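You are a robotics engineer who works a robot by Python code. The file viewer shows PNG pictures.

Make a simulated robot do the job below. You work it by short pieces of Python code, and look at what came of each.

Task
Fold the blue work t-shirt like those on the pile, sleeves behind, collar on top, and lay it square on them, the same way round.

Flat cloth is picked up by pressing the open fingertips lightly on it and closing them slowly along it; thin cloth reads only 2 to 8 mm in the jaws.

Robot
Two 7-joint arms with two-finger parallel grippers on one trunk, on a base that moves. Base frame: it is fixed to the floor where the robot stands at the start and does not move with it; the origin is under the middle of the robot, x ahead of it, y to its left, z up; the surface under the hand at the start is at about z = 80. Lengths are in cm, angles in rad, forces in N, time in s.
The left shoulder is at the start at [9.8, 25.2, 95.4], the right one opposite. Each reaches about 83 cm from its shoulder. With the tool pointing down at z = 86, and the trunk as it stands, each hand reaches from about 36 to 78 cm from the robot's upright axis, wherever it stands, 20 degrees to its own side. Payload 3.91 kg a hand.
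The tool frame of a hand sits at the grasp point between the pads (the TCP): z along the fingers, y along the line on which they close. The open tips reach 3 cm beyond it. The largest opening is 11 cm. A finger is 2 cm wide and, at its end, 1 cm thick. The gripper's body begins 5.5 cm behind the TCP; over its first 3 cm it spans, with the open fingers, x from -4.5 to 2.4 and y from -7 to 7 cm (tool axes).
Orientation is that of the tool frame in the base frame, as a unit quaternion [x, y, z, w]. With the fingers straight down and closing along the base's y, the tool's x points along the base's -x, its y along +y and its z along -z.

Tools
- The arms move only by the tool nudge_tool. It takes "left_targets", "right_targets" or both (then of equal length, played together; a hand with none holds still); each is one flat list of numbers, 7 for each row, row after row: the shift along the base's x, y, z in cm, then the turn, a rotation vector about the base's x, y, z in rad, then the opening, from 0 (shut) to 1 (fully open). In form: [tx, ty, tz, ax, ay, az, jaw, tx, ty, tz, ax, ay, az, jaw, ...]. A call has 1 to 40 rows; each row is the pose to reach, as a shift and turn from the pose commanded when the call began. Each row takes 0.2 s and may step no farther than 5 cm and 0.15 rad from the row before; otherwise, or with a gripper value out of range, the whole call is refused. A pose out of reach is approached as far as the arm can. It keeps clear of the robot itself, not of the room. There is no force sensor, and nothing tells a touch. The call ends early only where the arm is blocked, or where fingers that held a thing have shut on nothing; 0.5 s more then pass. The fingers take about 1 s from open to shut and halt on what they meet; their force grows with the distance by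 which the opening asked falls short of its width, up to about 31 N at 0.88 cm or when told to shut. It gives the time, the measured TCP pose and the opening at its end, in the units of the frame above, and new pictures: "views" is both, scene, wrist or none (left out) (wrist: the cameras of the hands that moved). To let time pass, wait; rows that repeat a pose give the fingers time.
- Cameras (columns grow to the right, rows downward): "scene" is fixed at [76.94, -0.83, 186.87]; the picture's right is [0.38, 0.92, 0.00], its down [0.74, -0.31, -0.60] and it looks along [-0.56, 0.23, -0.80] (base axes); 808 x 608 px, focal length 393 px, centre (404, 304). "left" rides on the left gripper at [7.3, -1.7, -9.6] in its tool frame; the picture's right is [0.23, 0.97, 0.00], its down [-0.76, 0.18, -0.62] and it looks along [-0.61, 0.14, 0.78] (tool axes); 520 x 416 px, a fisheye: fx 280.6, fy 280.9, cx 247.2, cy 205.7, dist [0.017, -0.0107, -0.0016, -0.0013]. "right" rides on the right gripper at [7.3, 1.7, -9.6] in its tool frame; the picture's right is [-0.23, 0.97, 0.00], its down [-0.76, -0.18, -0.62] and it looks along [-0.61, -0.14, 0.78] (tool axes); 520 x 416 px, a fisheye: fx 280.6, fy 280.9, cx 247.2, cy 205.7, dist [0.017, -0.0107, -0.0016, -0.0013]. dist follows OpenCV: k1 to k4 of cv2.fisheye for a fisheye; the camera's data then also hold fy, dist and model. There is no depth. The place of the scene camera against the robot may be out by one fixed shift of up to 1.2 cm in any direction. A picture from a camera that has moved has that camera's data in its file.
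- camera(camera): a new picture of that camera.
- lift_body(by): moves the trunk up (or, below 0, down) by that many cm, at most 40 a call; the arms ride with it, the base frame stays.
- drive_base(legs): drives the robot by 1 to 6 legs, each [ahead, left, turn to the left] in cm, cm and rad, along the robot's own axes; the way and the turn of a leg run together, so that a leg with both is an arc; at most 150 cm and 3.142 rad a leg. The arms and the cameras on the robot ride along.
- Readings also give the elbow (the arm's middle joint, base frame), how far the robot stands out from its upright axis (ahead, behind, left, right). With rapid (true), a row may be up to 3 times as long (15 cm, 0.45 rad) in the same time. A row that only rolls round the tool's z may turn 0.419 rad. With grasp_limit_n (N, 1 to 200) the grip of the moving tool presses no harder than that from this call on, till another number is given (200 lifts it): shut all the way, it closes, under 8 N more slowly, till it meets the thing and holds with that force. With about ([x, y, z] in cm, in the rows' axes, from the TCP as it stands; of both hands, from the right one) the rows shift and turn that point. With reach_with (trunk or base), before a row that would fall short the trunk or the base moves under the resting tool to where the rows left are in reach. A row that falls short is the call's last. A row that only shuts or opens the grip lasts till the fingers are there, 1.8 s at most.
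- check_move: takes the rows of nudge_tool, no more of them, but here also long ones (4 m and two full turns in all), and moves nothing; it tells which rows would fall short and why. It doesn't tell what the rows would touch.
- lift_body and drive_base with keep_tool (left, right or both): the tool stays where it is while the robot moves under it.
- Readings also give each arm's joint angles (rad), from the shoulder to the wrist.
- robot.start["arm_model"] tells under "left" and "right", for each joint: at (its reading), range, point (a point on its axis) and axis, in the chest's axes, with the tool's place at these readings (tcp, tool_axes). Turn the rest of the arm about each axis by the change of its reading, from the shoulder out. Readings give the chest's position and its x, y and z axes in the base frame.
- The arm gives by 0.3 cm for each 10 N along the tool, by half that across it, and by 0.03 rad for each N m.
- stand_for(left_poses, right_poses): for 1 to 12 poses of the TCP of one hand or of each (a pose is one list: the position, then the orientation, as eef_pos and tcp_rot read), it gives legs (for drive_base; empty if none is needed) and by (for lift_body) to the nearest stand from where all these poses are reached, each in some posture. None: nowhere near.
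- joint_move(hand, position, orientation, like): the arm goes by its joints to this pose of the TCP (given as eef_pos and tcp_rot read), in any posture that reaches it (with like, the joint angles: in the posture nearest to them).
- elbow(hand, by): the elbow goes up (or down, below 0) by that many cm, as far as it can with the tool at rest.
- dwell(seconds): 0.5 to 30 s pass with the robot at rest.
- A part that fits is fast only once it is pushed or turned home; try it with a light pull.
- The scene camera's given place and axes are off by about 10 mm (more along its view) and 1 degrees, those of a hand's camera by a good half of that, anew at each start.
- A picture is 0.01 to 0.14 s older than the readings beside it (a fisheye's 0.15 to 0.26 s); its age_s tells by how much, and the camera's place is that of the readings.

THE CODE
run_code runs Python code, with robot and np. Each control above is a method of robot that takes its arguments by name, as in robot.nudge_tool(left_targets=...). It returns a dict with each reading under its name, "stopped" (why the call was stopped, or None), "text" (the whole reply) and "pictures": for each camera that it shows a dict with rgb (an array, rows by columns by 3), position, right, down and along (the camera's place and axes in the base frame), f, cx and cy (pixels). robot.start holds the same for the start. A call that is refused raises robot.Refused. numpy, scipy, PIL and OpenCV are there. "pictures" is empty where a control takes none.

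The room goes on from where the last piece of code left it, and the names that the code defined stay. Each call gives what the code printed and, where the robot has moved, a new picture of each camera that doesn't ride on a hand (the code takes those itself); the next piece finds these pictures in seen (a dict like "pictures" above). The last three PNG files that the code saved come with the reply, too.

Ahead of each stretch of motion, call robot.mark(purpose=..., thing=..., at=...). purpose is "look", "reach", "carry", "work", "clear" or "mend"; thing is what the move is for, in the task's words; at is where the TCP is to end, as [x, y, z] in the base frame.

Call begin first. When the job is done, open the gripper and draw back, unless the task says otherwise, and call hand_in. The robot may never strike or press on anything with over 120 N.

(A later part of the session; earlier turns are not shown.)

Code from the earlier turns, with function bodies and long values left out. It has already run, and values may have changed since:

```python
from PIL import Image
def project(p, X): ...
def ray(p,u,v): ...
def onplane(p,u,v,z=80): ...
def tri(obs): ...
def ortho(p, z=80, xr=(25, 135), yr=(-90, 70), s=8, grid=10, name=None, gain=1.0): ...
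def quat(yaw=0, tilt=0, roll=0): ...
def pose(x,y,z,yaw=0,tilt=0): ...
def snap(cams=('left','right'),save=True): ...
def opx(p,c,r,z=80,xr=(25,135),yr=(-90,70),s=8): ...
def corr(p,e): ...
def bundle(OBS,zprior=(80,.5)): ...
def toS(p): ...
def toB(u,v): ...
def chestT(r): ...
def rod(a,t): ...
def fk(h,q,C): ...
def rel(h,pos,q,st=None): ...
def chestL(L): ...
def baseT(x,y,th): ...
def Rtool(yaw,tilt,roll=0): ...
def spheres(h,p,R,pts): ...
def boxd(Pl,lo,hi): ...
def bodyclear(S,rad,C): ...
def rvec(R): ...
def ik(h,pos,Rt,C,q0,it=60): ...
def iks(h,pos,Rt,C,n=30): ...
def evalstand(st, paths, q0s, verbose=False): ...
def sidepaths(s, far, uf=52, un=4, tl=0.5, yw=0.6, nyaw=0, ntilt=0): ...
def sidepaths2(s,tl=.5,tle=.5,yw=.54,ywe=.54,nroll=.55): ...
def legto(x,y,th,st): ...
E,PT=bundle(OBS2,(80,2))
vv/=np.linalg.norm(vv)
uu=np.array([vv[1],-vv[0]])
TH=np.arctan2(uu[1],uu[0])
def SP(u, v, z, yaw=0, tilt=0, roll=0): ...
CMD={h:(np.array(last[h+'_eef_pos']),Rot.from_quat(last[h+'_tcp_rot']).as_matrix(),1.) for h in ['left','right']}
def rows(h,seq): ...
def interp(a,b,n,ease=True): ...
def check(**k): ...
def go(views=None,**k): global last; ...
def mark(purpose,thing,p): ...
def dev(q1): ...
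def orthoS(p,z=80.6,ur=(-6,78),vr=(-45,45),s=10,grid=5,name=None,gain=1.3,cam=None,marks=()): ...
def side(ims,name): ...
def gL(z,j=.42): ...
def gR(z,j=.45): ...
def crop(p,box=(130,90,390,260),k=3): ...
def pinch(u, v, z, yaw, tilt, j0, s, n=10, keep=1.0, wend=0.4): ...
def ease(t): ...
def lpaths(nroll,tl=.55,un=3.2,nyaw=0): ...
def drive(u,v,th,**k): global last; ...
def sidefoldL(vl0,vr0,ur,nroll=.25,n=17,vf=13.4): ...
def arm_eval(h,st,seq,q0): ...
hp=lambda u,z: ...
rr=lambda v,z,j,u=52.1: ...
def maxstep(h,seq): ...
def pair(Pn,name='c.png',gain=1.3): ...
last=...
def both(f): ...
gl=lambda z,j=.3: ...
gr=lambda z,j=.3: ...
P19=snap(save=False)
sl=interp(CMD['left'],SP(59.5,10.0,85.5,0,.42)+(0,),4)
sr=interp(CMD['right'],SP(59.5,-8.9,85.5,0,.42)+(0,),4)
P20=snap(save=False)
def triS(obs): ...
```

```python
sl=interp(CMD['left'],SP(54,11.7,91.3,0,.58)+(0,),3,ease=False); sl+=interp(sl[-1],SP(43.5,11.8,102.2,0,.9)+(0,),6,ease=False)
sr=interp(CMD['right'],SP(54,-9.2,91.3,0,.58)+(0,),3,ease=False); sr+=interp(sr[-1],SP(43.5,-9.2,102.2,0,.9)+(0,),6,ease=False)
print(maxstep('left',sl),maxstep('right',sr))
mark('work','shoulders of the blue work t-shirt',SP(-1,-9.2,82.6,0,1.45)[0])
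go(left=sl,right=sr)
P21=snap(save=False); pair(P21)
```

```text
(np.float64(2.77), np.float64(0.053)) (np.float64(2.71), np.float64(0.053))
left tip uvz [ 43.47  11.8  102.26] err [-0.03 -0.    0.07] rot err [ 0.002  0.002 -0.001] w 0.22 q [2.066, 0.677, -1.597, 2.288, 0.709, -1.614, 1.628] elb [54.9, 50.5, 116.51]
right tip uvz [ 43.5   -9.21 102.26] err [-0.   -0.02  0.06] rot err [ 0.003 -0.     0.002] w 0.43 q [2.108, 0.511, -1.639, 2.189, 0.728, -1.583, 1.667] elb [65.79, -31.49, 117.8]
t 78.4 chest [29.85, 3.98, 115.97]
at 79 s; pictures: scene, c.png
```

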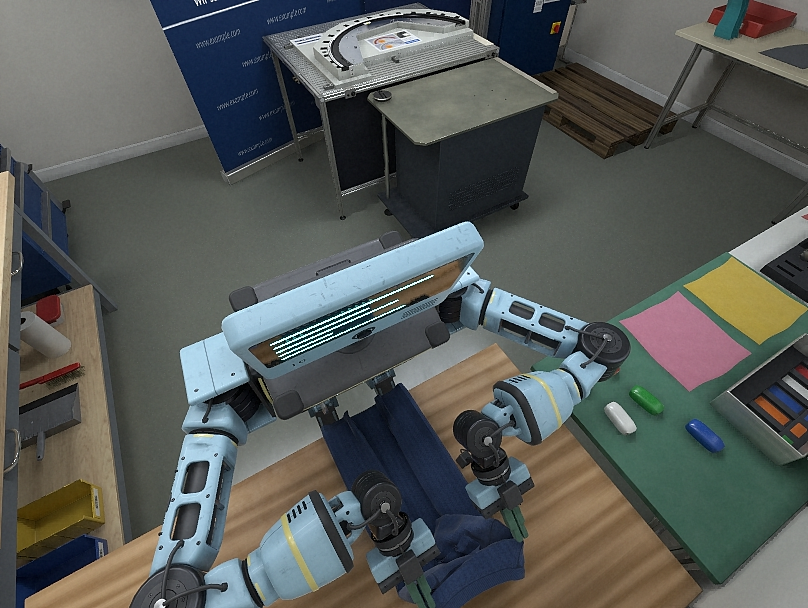

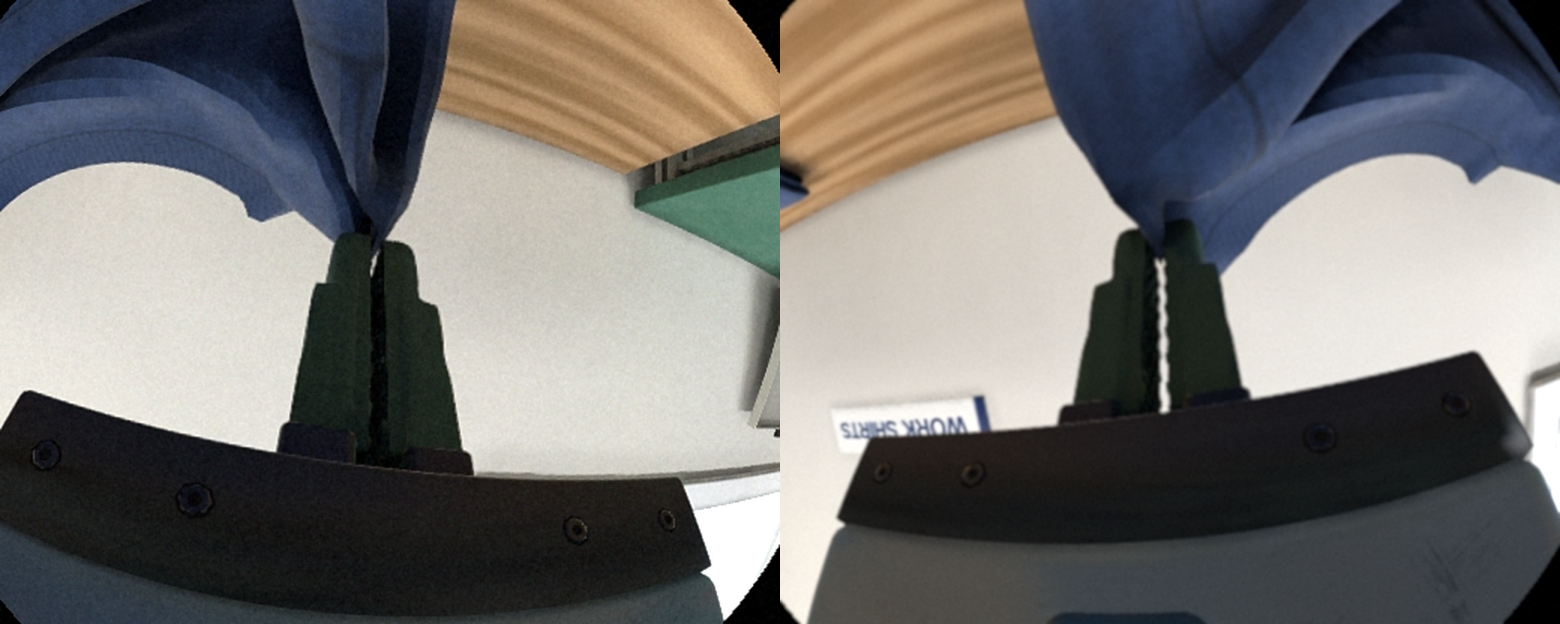

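```python
print(triS([('left',P21['left'],174.7,147.3),('right',P21['right'],463,122)]))
def zoom(p,box,k=5,gain=1.5,name='a.png'):
    im=Image.fromarray(np.clip(p['rgb']*gain,0,255).astype(np.uint8)).crop(box); im=im.resize((im.width*k,im.height*k),Image.LANCZOS)
    if name: im.save(name)
    return im
zoom(seen['scene'],(340,440,580,608))
```

```text
(array([ 48.5,   7.2, 100.9]), [array([ 0.2, -1.3]), array([0.2, 1.1])])
at 79 s; pictures: a.png
```

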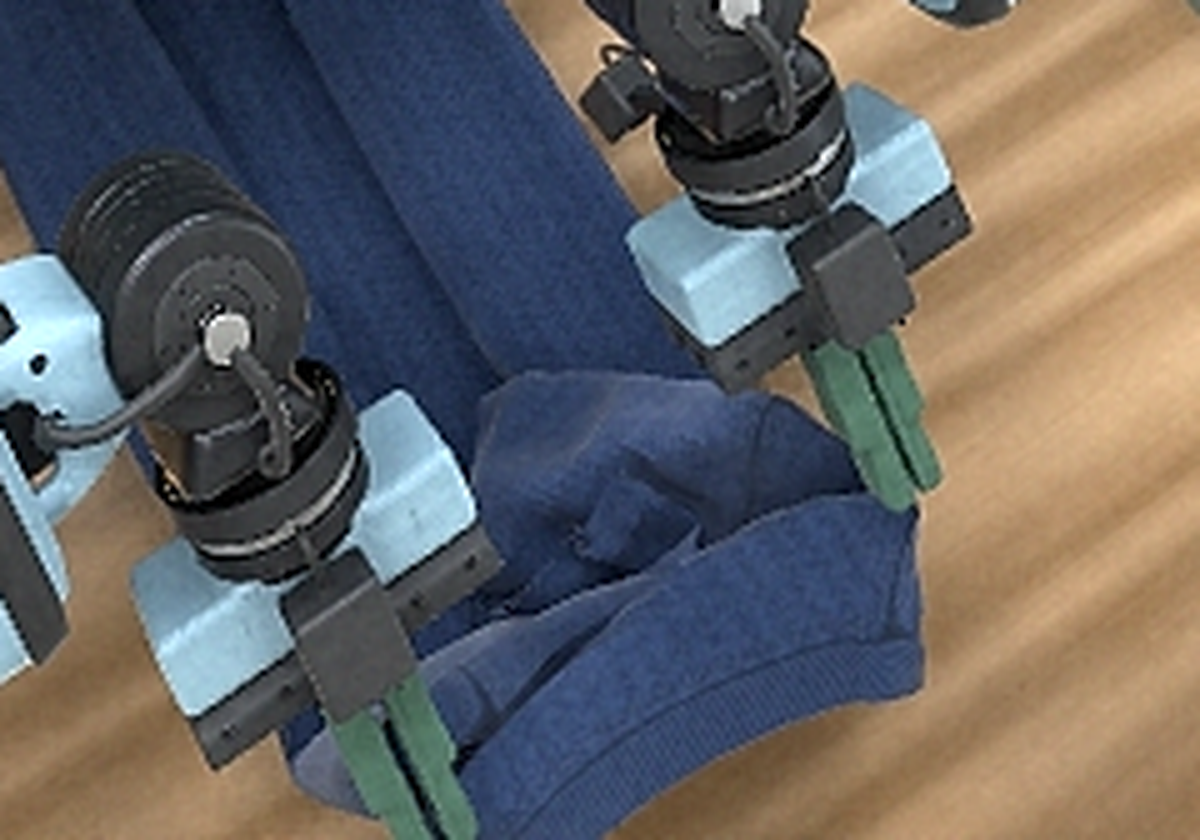

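```python
ub,vb=toS(last['robot x, y, heading']); hd=last['robot x, y, heading'][2]-TH
drive(ub-26,vb,hd)
P22=snap(save=False); pair(P22); zoom(last['pictures']['scene'],(300,340,560,560),k=4)
```

```text
leg [-25.99321289714263, -0.5940397998602756, 0.0]
left tip uvz [ 17.32  11.98 102.23] w 0.22
right tip uvz [ 17.32  -9.02 102.25] w 0.43
base uv [-35.6990118    0.44609153] -0.024849672889231247 t 81.6
at 82 s; pictures: scene, c.png, a.png
```

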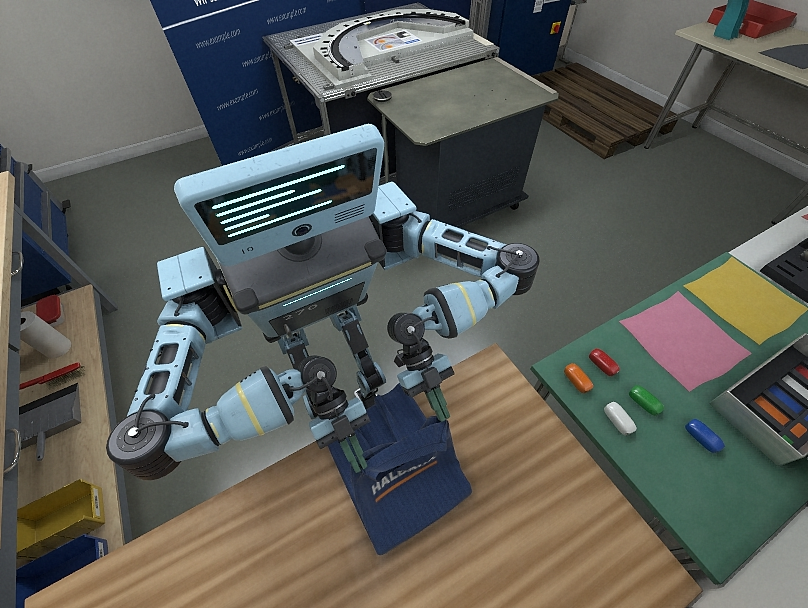

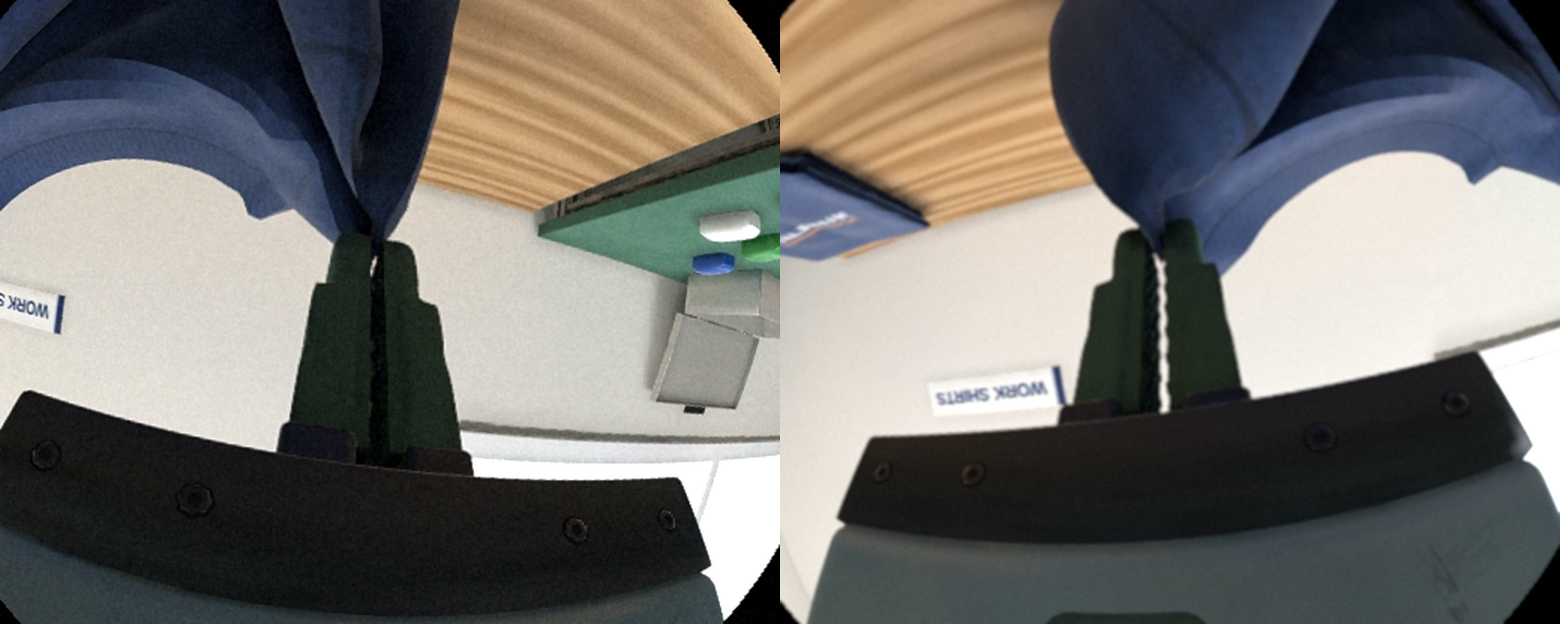

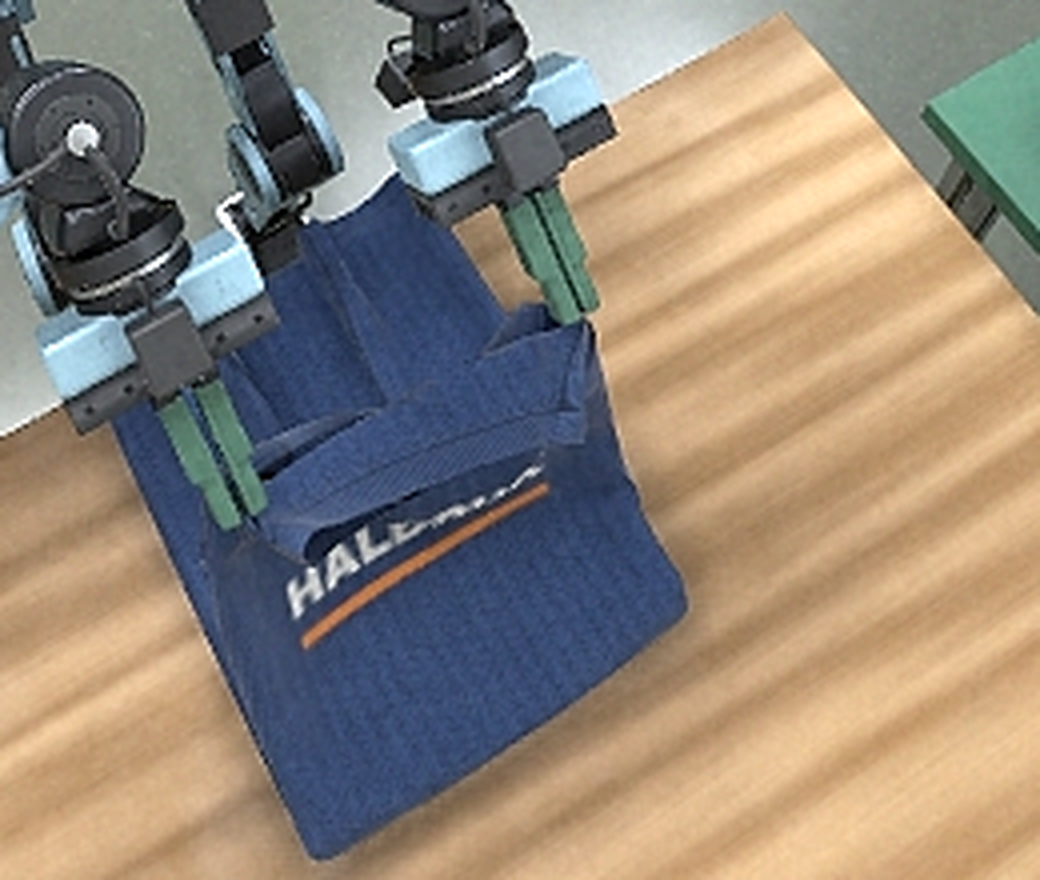

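```python
P22['scene']=last['pictures']['scene']
orthoS(P22['scene'],cam='scene',z=82,vr=(-25,25),ur=(-10,40),s=18,name='b.png',gain=1.5)
def desc(s,v,tl,ue=-1.0,ze=82.8,n=12):
    out=[]
    for i in range(1,n+1):
        f=ease(i/n); out.append(SP(17.3+(ue-17.3)*f,v,102.2+(ze-102.2)*f,0,.9+(tl-.9)*f)+(0,))
    return out
for tl in (1.45,1.6,1.8):
    print(tl,end=' '); check(left=desc(1,11.9,tl),right=desc(-1,-9.1,tl))
```

```text
1.45 every row is in reach
1.6 every row is in reach
1.8 every row is in reach
at 82 s; pictures: scene, b.png
```

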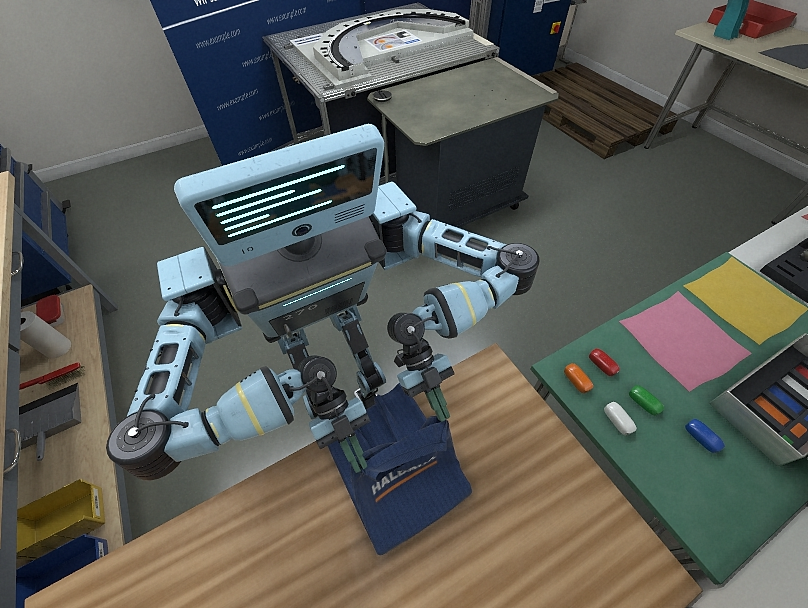

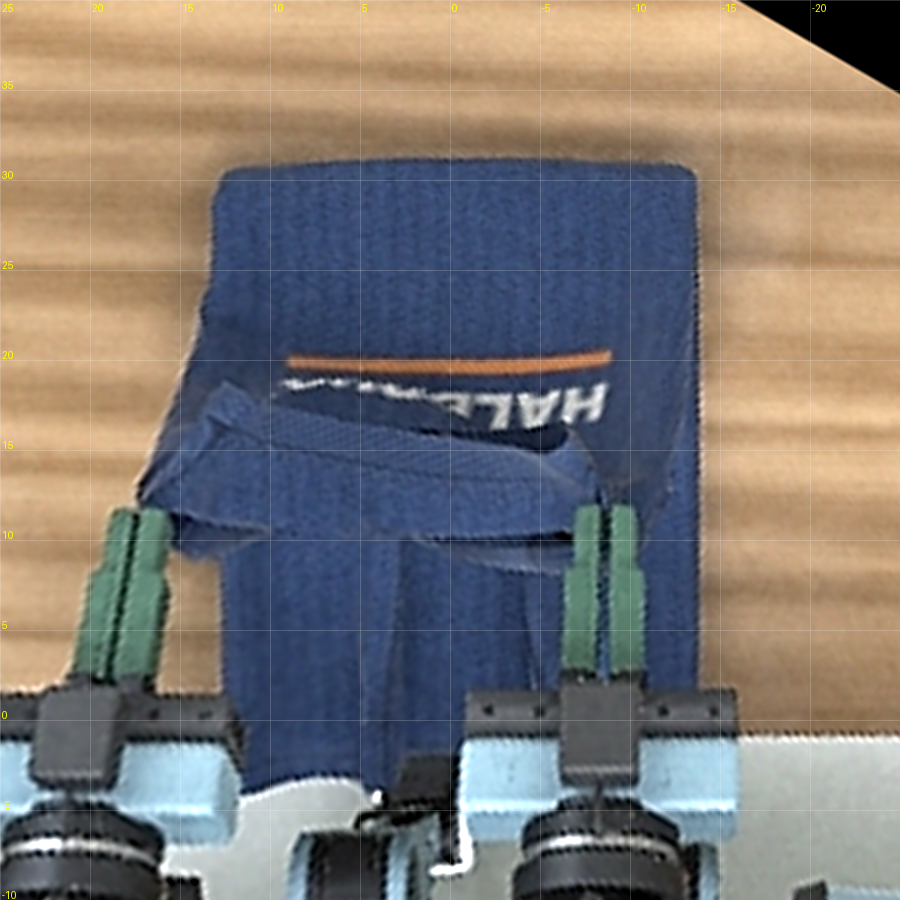

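```python
sl=desc(1,11.9,1.78,ue=-.8,ze=83.0,n=13); sr=desc(-1,-9.2,1.78,ue=-.8,ze=83.0,n=13)
print(maxstep('left',sl),maxstep('right',sr))
go(left=sl,right=sr)
P23=snap(save=False); pair(P23); P23['scene']=robot.camera(camera='scene')['pictures']['scene']
side([orthoS(P23['scene'],cam='scene',z=81.5,vr=(-22,22),ur=(-12,38),s=16,gain=1.5),zoom(P23['scene'],(290,360,490,560),k=4,name=None)],'b.png')
```

```text
(np.float64(2.96), np.float64(0.091)) (np.float64(2.96), np.float64(0.091))
left tip uvz [-0.82 11.91 82.94] err [-0.02  0.   -0.07] rot err [-0.002 -0.003 -0.   ] w 0.22 q [0.991, 0.55, -1.986, 2.004, -1.393, -1.927, 1.775] elb [16.11, 42.39, 89.0]
right tip uvz [-0.81 -9.16 83.08] err [-0.01  0.03  0.06] rot err [-0.004 -0.005  0.001] w 0.4 q [1.049, 0.431, -2.028, 1.953, -1.333, -1.923, 1.751] elb [25.97, -33.88, 88.51]
t 85.1 chest [3.91, 0.79, 115.94]
at 85 s; pictures: scene, c.png, b.png
```

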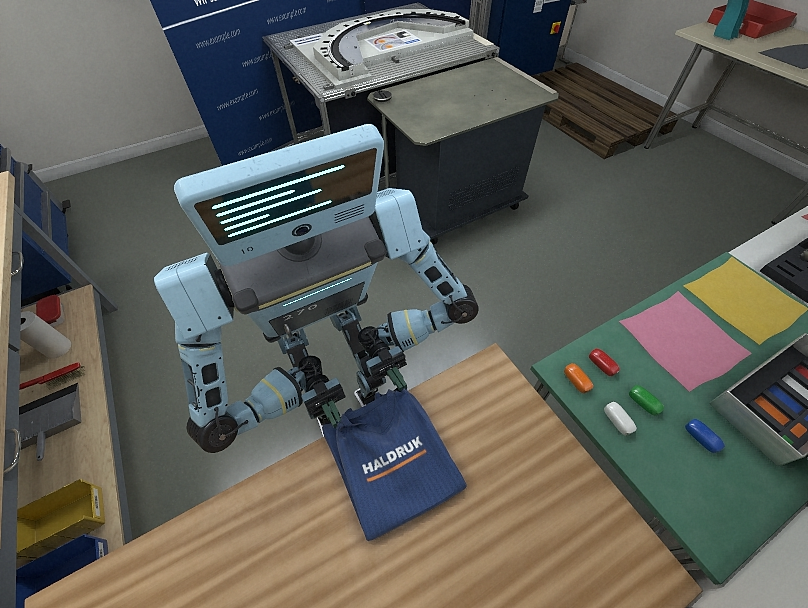

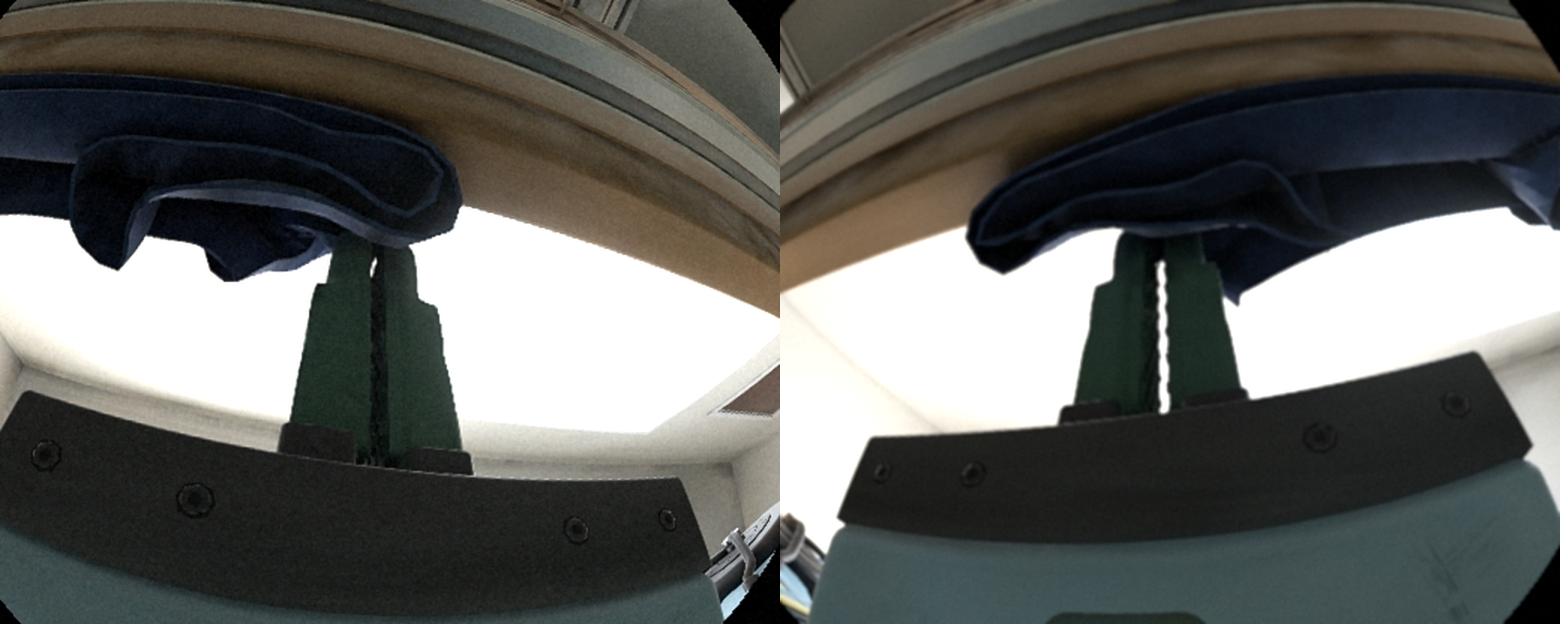

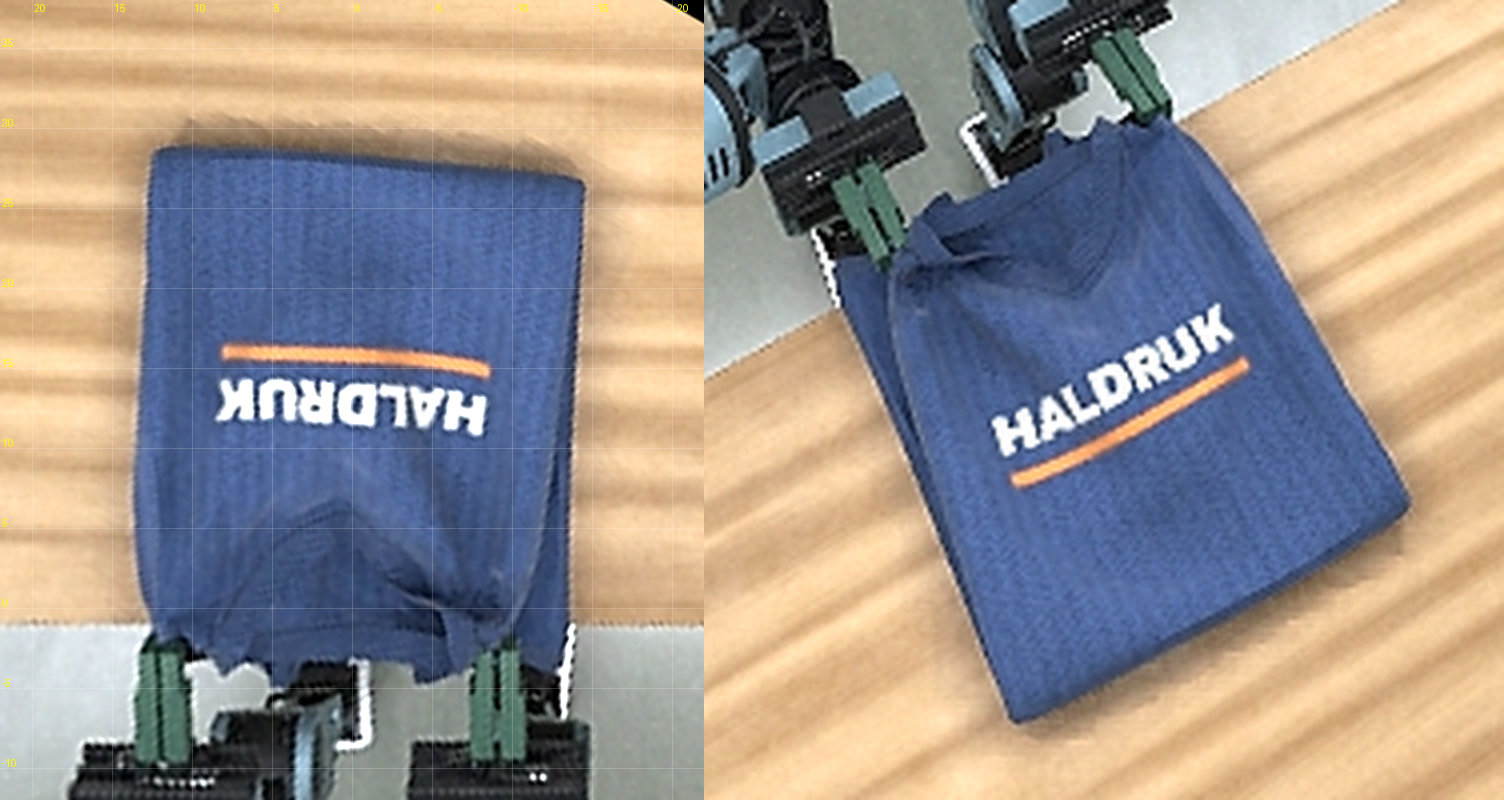

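```python
def rayS(c,p,u,v):
    q=corr(p,E[c]); d=ray(q,u,v); o=q['position']
    return np.r_[toS(o),o[2]],np.array([d[:2]@uu,d[:2]@vv,d[2]])
def hit(c,p,u,v,ax,val):
    o,d=rayS(c,p,u,v); return np.round(o+d*(val-o[ax])/d[ax],1)
print(rayS('left',P23['left'],0,0)[0],rayS('right',P23['right'],0,0)[0])
for uv in [(306,135),(275,163),(78,178),(55,135)]: print('L',uv,hit('left',P23['left'],*uv,1,13),hit('left',P23['left'],*uv,1,5))
for uv in [(126,160),(148,182)]: print('R',uv,hit('right',P23['right'],*uv,1,-13))
# table edge lines, left picture, along column 400
zoom(P23['left'],(0,0,520,220),k=3,gain=2.6,name='a.png'); zoom(P23['right'],(0,0,520,220),k=3,gain=2.6,name='c.png')
for v in range(60,175,8): print(v,hit('left',P23['left'],400,v,0,-1.3),P23['left']['rgb'][v,400])
```

```text
[-11.14469179  10.19491362  73.70353073] [-11.96400721  -7.79196787  73.39695825]
L (306, 135) [-3.3 13.  78.7] [-25.6   5.   64.5]
L (275, 163) [-1.  13.  82.1] [-29.9   5.   58.1]
L (78, 178) [-14.7  13.   69.4] [-4.6  5.  81.7]
L (55, 135) [-14.4  13.   70.8] [-5.2  5.  79.1]
R (126, 160) [ -4.8 -13.   78.3]
R (148, 182) [ -4.4 -13.   79.9]
60 [-1.3 15.9 75.4] [58 59 54]
68 [-1.3 16.1 75.7] [90 89 81]
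76 [-1.3 16.3 76. ] [81 73 61]
84 [-1.3 16.4 76.4] [76 68 57]
92 [-1.3 16.6 76.7] [44 39 29]
100 [-1.3 16.8 77. ] [59 53 41]
108 [-1.3 17.  77.3] [55 47 37]
116 [-1.3 17.3 77.7] [54 45 33]
124 [-1.3 17.5 78. ] [83 70 53]
132 [-1.3 17.7 78.4] [82 69 54]
140 [-1.3 18.  78.8] [85 71 54]
148 [-1.3 18.3 79.2] [88 73 57]
156 [-1.3 18.5 79.6] [97 82 66]
164 [-1.3 18.9 80. ] [165 155 144]
172 [-1.3 19.2 80.5] [254 255 254]
at 85 s; pictures: a.png, c.png
```

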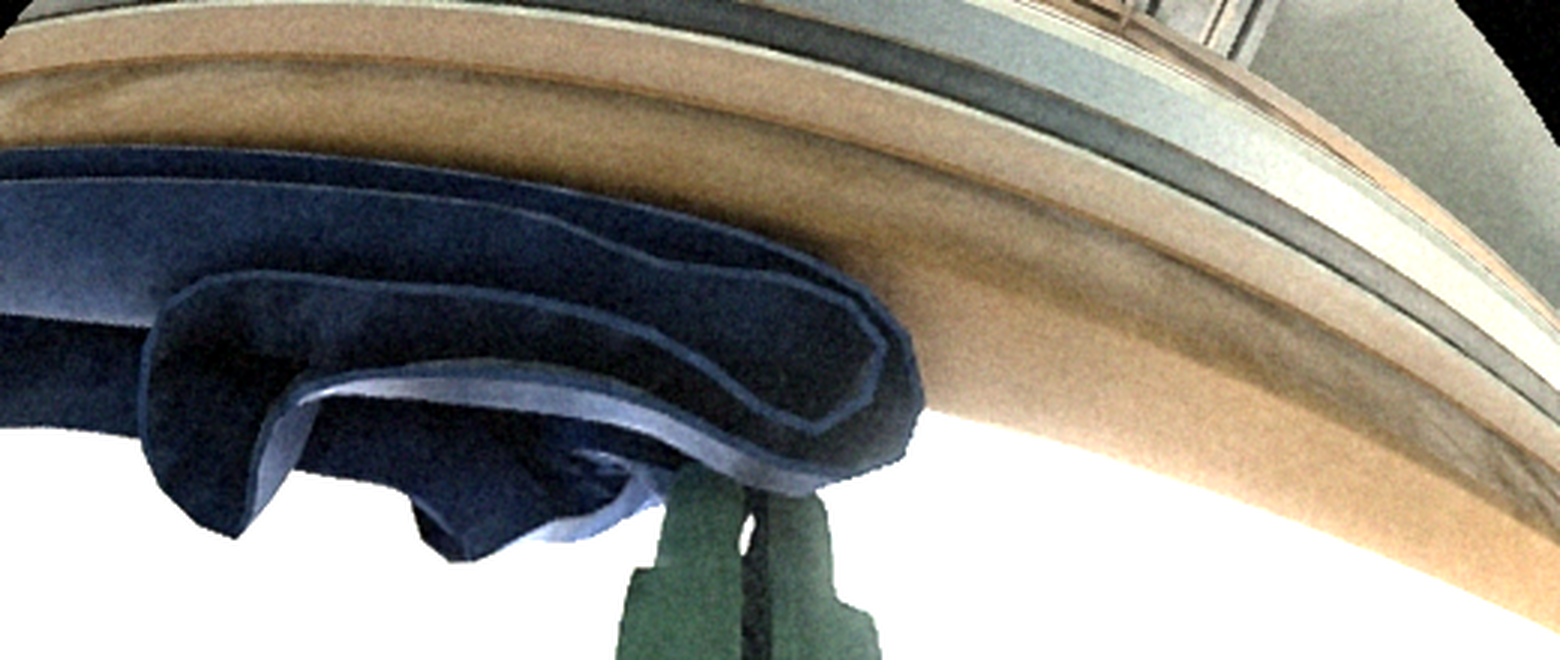

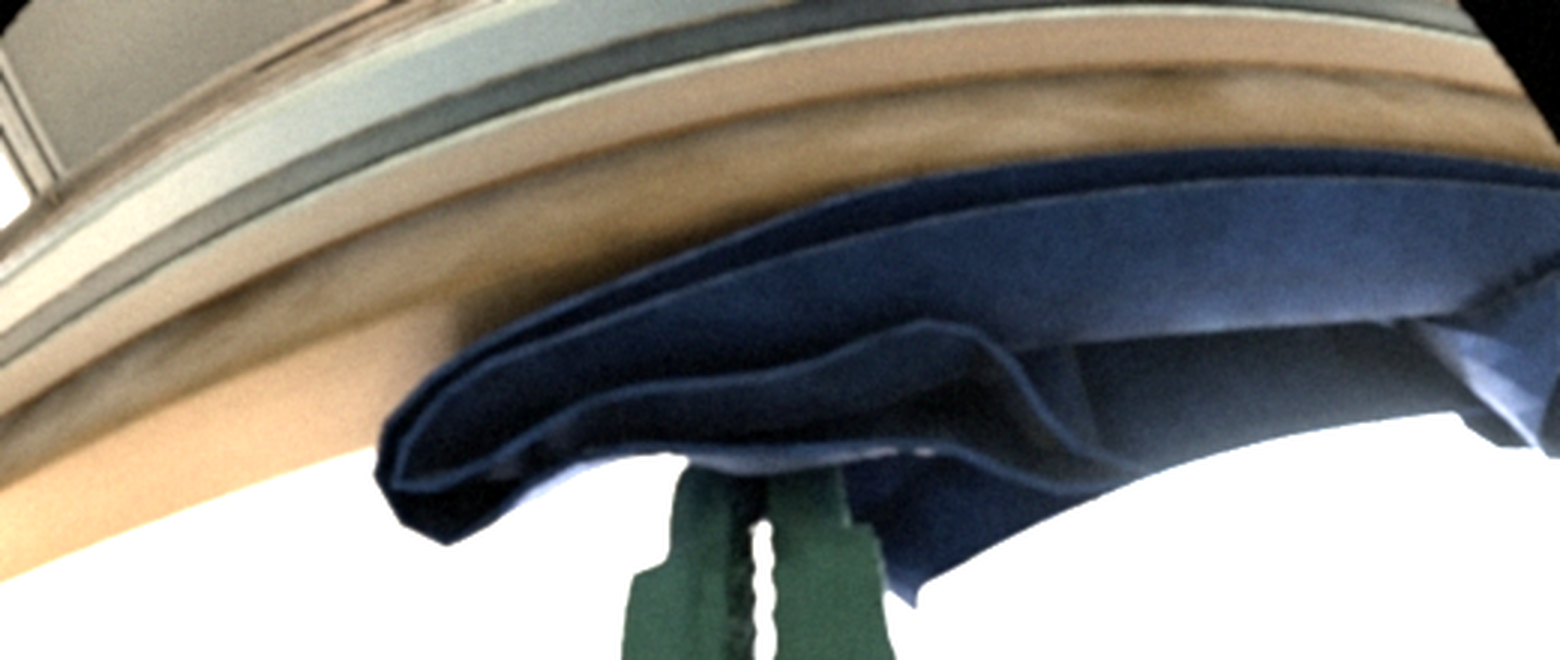

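```python
sl=interp(CMD['left'],SP(-4.2,12.0,82.2,0,1.8)+(0,),5); sr=interp(CMD['right'],SP(-2.3,-9.6,82.5,0,1.8)+(0,),5)
t=robot.check_move(left_targets=rows('left',sl),right_targets=rows('right',sr))['text']; print(t)
if 'every row' in t:
    go(left=sl,right=sr)
    P24=snap(save=False); pair(P24,gain=2); P24['scene']=robot.camera(camera='scene')['pictures']['scene']
    side([orthoS(P24['scene'],cam='scene',z=81.5,vr=(-22,22),ur=(-12,38),s=16,gain=1.5),zoom(P24['scene'],(290,360,490,560),k=4,name=None)],'b.png')
```

```text
every row is in reach
left tip uvz [-4.18 12.05 82.2 ] err [0.01 0.05 0.  ] rot err [-0.005 -0.001  0.001] w 0.22 q [0.803, 0.574, -1.873, 1.979, -1.555, -1.857, 1.754] elb [11.1, 42.6, 87.1]
right tip uvz [-2.28 -9.55 82.48] err [ 0.01  0.05 -0.02] rot err [ 0.001  0.002 -0.001] w 0.4 q [0.901, 0.48, -1.904, 1.936, -1.463, -1.822, 1.742] elb [22.21, -35.6, 87.01]
t 86.8 chest [3.89, 0.79, 115.93]
at 87 s; pictures: scene, c.png, b.png
```

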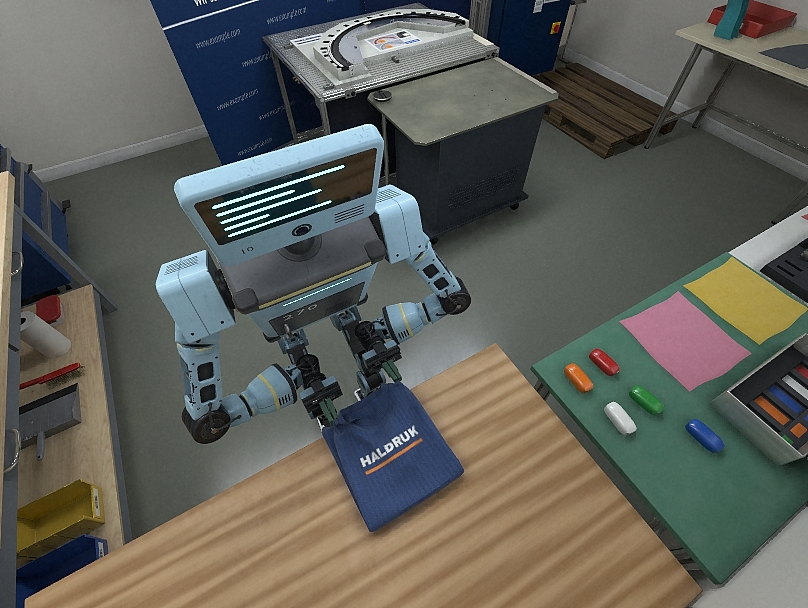

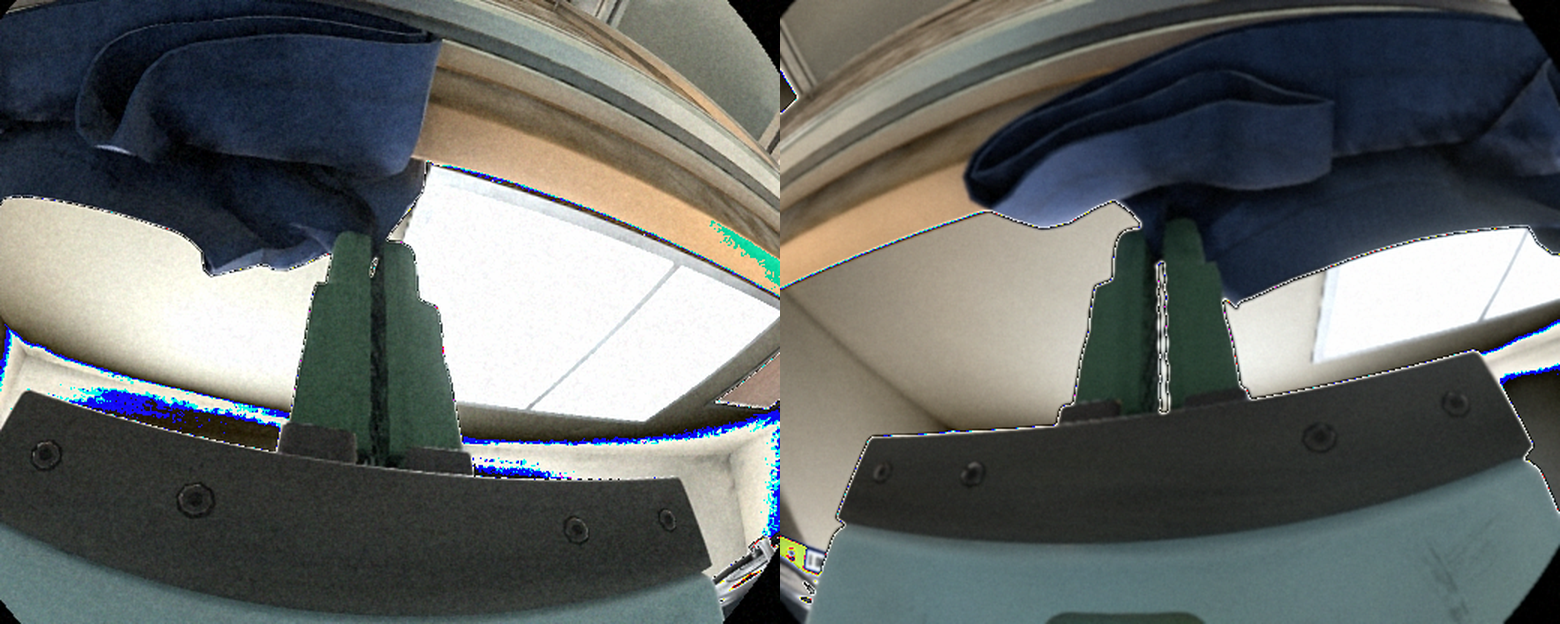

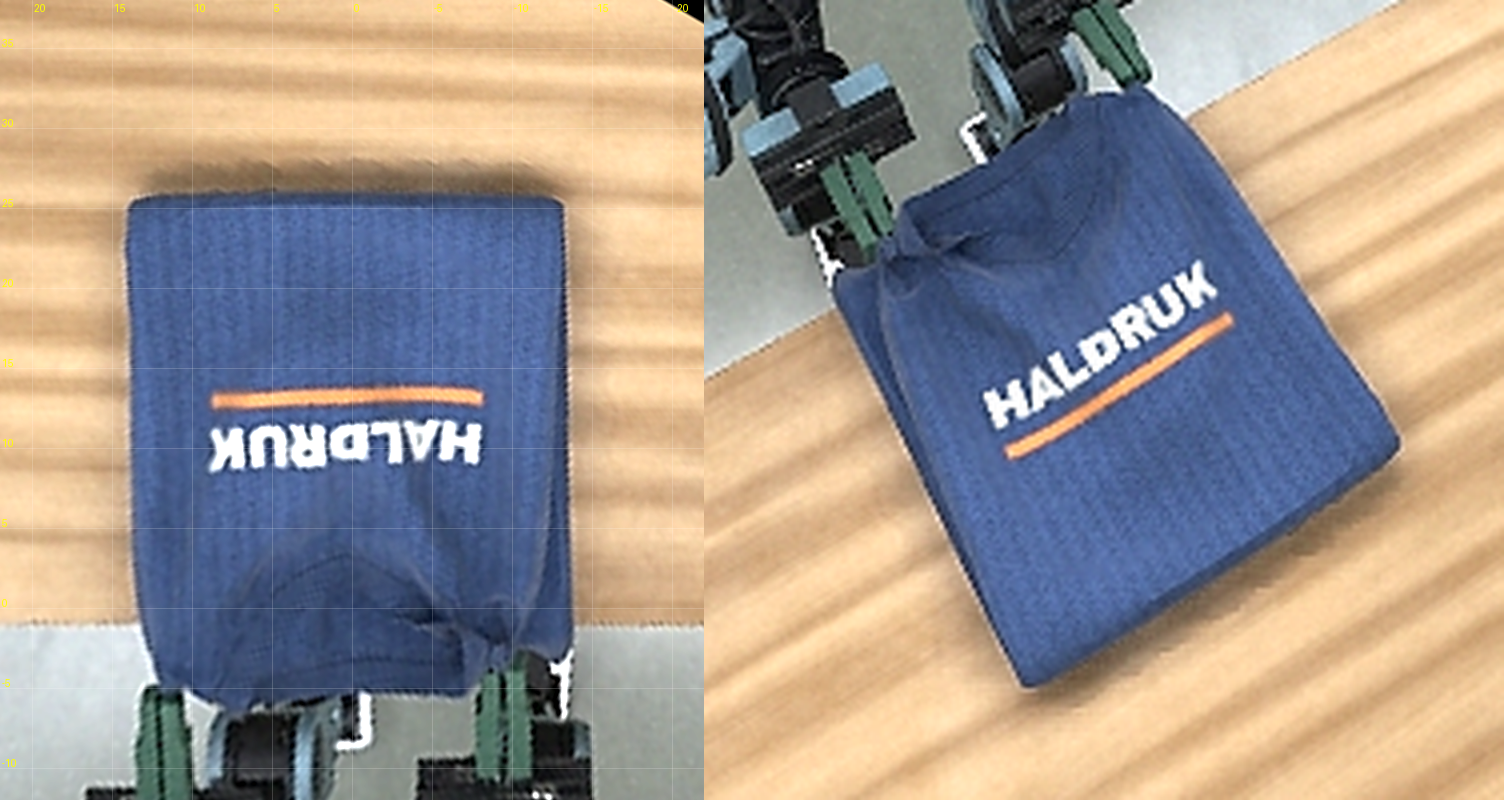

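```python
from scipy.interpolate import PchipInterpolator
def spline(keys,n,easing=True):
    # keys: rows of (u,v,z,yaw,tilt,roll,jaw); even steps along the way
    K=np.array(keys,float); d=np.r_[0,np.cumsum(np.linalg.norm(np.diff(K[:,:3],axis=0),axis=1)+25*np.linalg.norm(np.diff(K[:,3:6],axis=0),axis=1)+1e-3)]
    f=PchipInterpolator(d/d[-1],K)
    ts=[(.75*t+.25*(1-np.cos(np.pi*t))/2) if easing else t for t in np.arange(1,n+1)/n]
    return [SP(*k[:6])+(float(k[6]),) for k in f(ts)]
kl=[(-4.2,12,82.2,0,1.8,0,0),(1,12,93,0,1.6,0,0),(9,11.9,104,0,1.42,0,0),(22,11.8,110.7,0,1.3,0,0),(44,11.7,110.7,0,1.25,0,0)]
kr=[(-2.3,-9.6,82.5,0,1.8,0,0),(2.3,-9.5,92.2,0,1.6,0,0),(9.8,-9.5,102.6,0,1.42,0,0),(22,-9.5,109,0,1.3,0,0),(43.5,-9.6,109,0,1.25,0,0)]
sl=spline(kl,24); sr=spline(kr,24); print(maxstep('left',sl),maxstep('right',sr))
t=robot.check_move(left_targets=rows('left',sl),right_targets=rows('right',sr))['text']; print(t)
print([hit('left',P24['left'],294,27,1,v) for v in (13,13.5)],[hit('right',P24['right'],127,120,1,v) for v in (-13,-13.5)])
def look(z=81.5,ur=(-12,38),vr=(-22,22),box=(290,360,490,560),gain=1.5):
    Pn=snap(save=False); pair(Pn,gain=gain); Pn['scene']=robot.camera(camera='scene')['pictures']['scene']
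    side([orthoS(Pn['scene'],cam='scene',z=z,vr=vr,ur=ur,s=16,gain=1.5),zoom(Pn['scene'],box,k=4,name=None)],'b.png'); return Pn
if 'every row' in t:
    mark('mend','blue work t-shirt',sr[-1][0])
    go(left=sl,right=sr)
    P25=look(z=80.5,box=(290,370,540,600))
```

```text
(np.float64(3.23), np.float64(0.036)) (np.float64(3.06), np.float64(0.036))
left hand would fall short: row 8, 9, 10, 11, 12, 13, 14, 15, 16, 17 (row 8: joint 4 at its end (1 is at the shoulder); short by 2.6 cm and 0.035 rad; another posture of the arm reaches the last pose; with reach_with the robot looks for a place from which the rows are in reach)
[array([ 2.6, 13. , 76.6]), array([ 5.7, 13.5, 77.3])] [array([ -5.3, -13. ,  76.6]), array([ -4.5, -13.5,  77. ])]
at 87 s; pictures: scene
```

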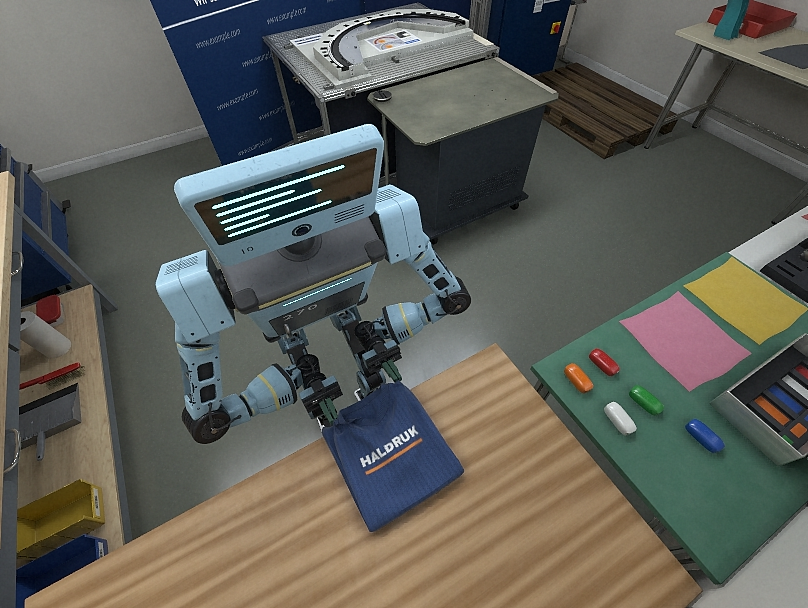

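```python
kl=[(-4.2,12,82.2,0,1.8,0,0),(4.5,12,92.5,0,1.55,0,0),(15,11.9,103,0,1.25,0,0),(27,11.8,110.5,0,1.2,0,0),(44,11.7,110.7,0,1.25,0,0)]
kr=[(-2.3,-9.6,82.5,0,1.8,0,0),(5.7,-9.5,91.5,0,1.55,0,0),(15.6,-9.5,101.5,0,1.25,0,0),(27,-9.5,108.8,0,1.2,0,0),(43.5,-9.6,109,0,1.25,0,0)]
sl=spline(kl,22); sr=spline(kr,22); print(maxstep('left',sl),maxstep('right',sr))
t=robot.check_move(left_targets=rows('left',sl),right_targets=rows('right',sr))['text']; print(t)
if 'every row' in t:
    mark('mend','blue work t-shirt',sr[-1][0])
    go(left=sl,right=sr)
    P25=look(z=80.5,box=(290,370,540,600))
```

```text
(np.float64(3.86), np.float64(0.062)) (np.float64(3.71), np.float64(0.061))
left hand would fall short: row 9, 10 (row 9: joint 4 at its end (1 is at the shoulder); short by 0.9 cm and 0.017 rad; another posture of the arm reaches the last pose; with reach_with the robot looks for a place from which the rows are in reach)
at 87 s; pictures: scene
```

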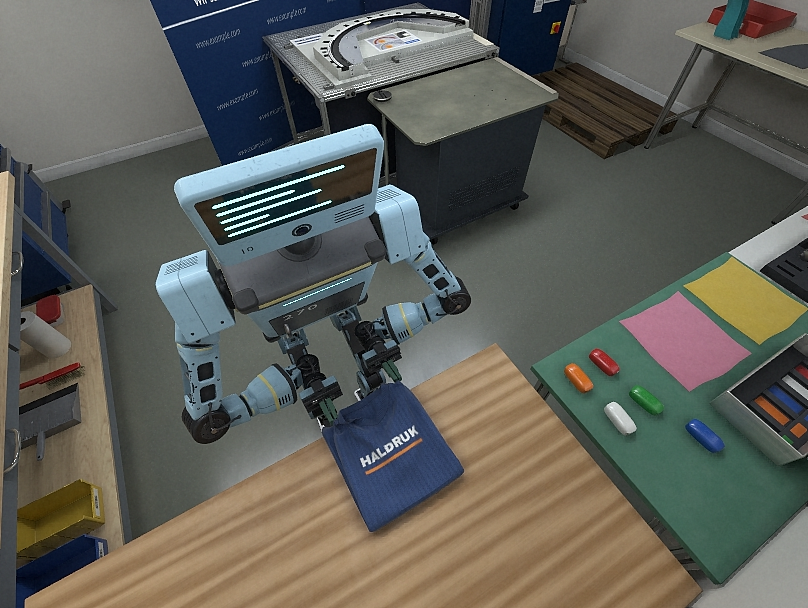

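```python
kl=[(-4.2,12,82.2,0,1.8,0,0),(6.2,12,92,0,1.55,0,0),(17,11.9,102.5,0,1.25,0,0),(28,11.8,110.3,0,1.2,0,0),(44,11.7,110.7,0,1.25,0,0)]
kr=[(-2.3,-9.6,82.5,0,1.8,0,0),(7.3,-9.5,91,0,1.55,0,0),(17.6,-9.5,101,0,1.25,0,0),(28,-9.5,108.6,0,1.2,0,0),(43.5,-9.6,109,0,1.25,0,0)]
sl=spline(kl,22); sr=spline(kr,22); print(maxstep('left',sl),maxstep('right',sr))
t=robot.check_move(left_targets=rows('left',sl),right_targets=rows('right',sr))['text']; print(t)
if 'every row' in t:
    mark('mend','blue work t-shirt',sr[-1][0])
    go(left=sl,right=sr)
    P25=look(z=80.5,box=(290,370,540,600))
```

```text
(np.float64(3.76), np.float64(0.061)) (np.float64(3.62), np.float64(0.06))
every row is in reach
left tip uvz [ 44.01  11.73 110.65] err [ 0.01  0.02 -0.05] rot err [-0.003  0.002  0.003] w 0.22 q [1.663, 0.279, -0.88, 1.335, 0.15, -1.129, 0.848] elb [33.59, 36.09, 105.71]
right tip uvz [ 43.57  -9.58 108.93] err [ 0.07  0.05 -0.06] rot err [-0.002  0.005 -0.006] w 0.4 q [1.677, 0.161, -0.941, 1.237, 0.113, -1.082, 0.887] elb [40.3, -23.79, 105.79]
t 92.4 chest [3.93, 0.78, 115.96]
at 93 s; pictures: scene, c.png, b.png
```

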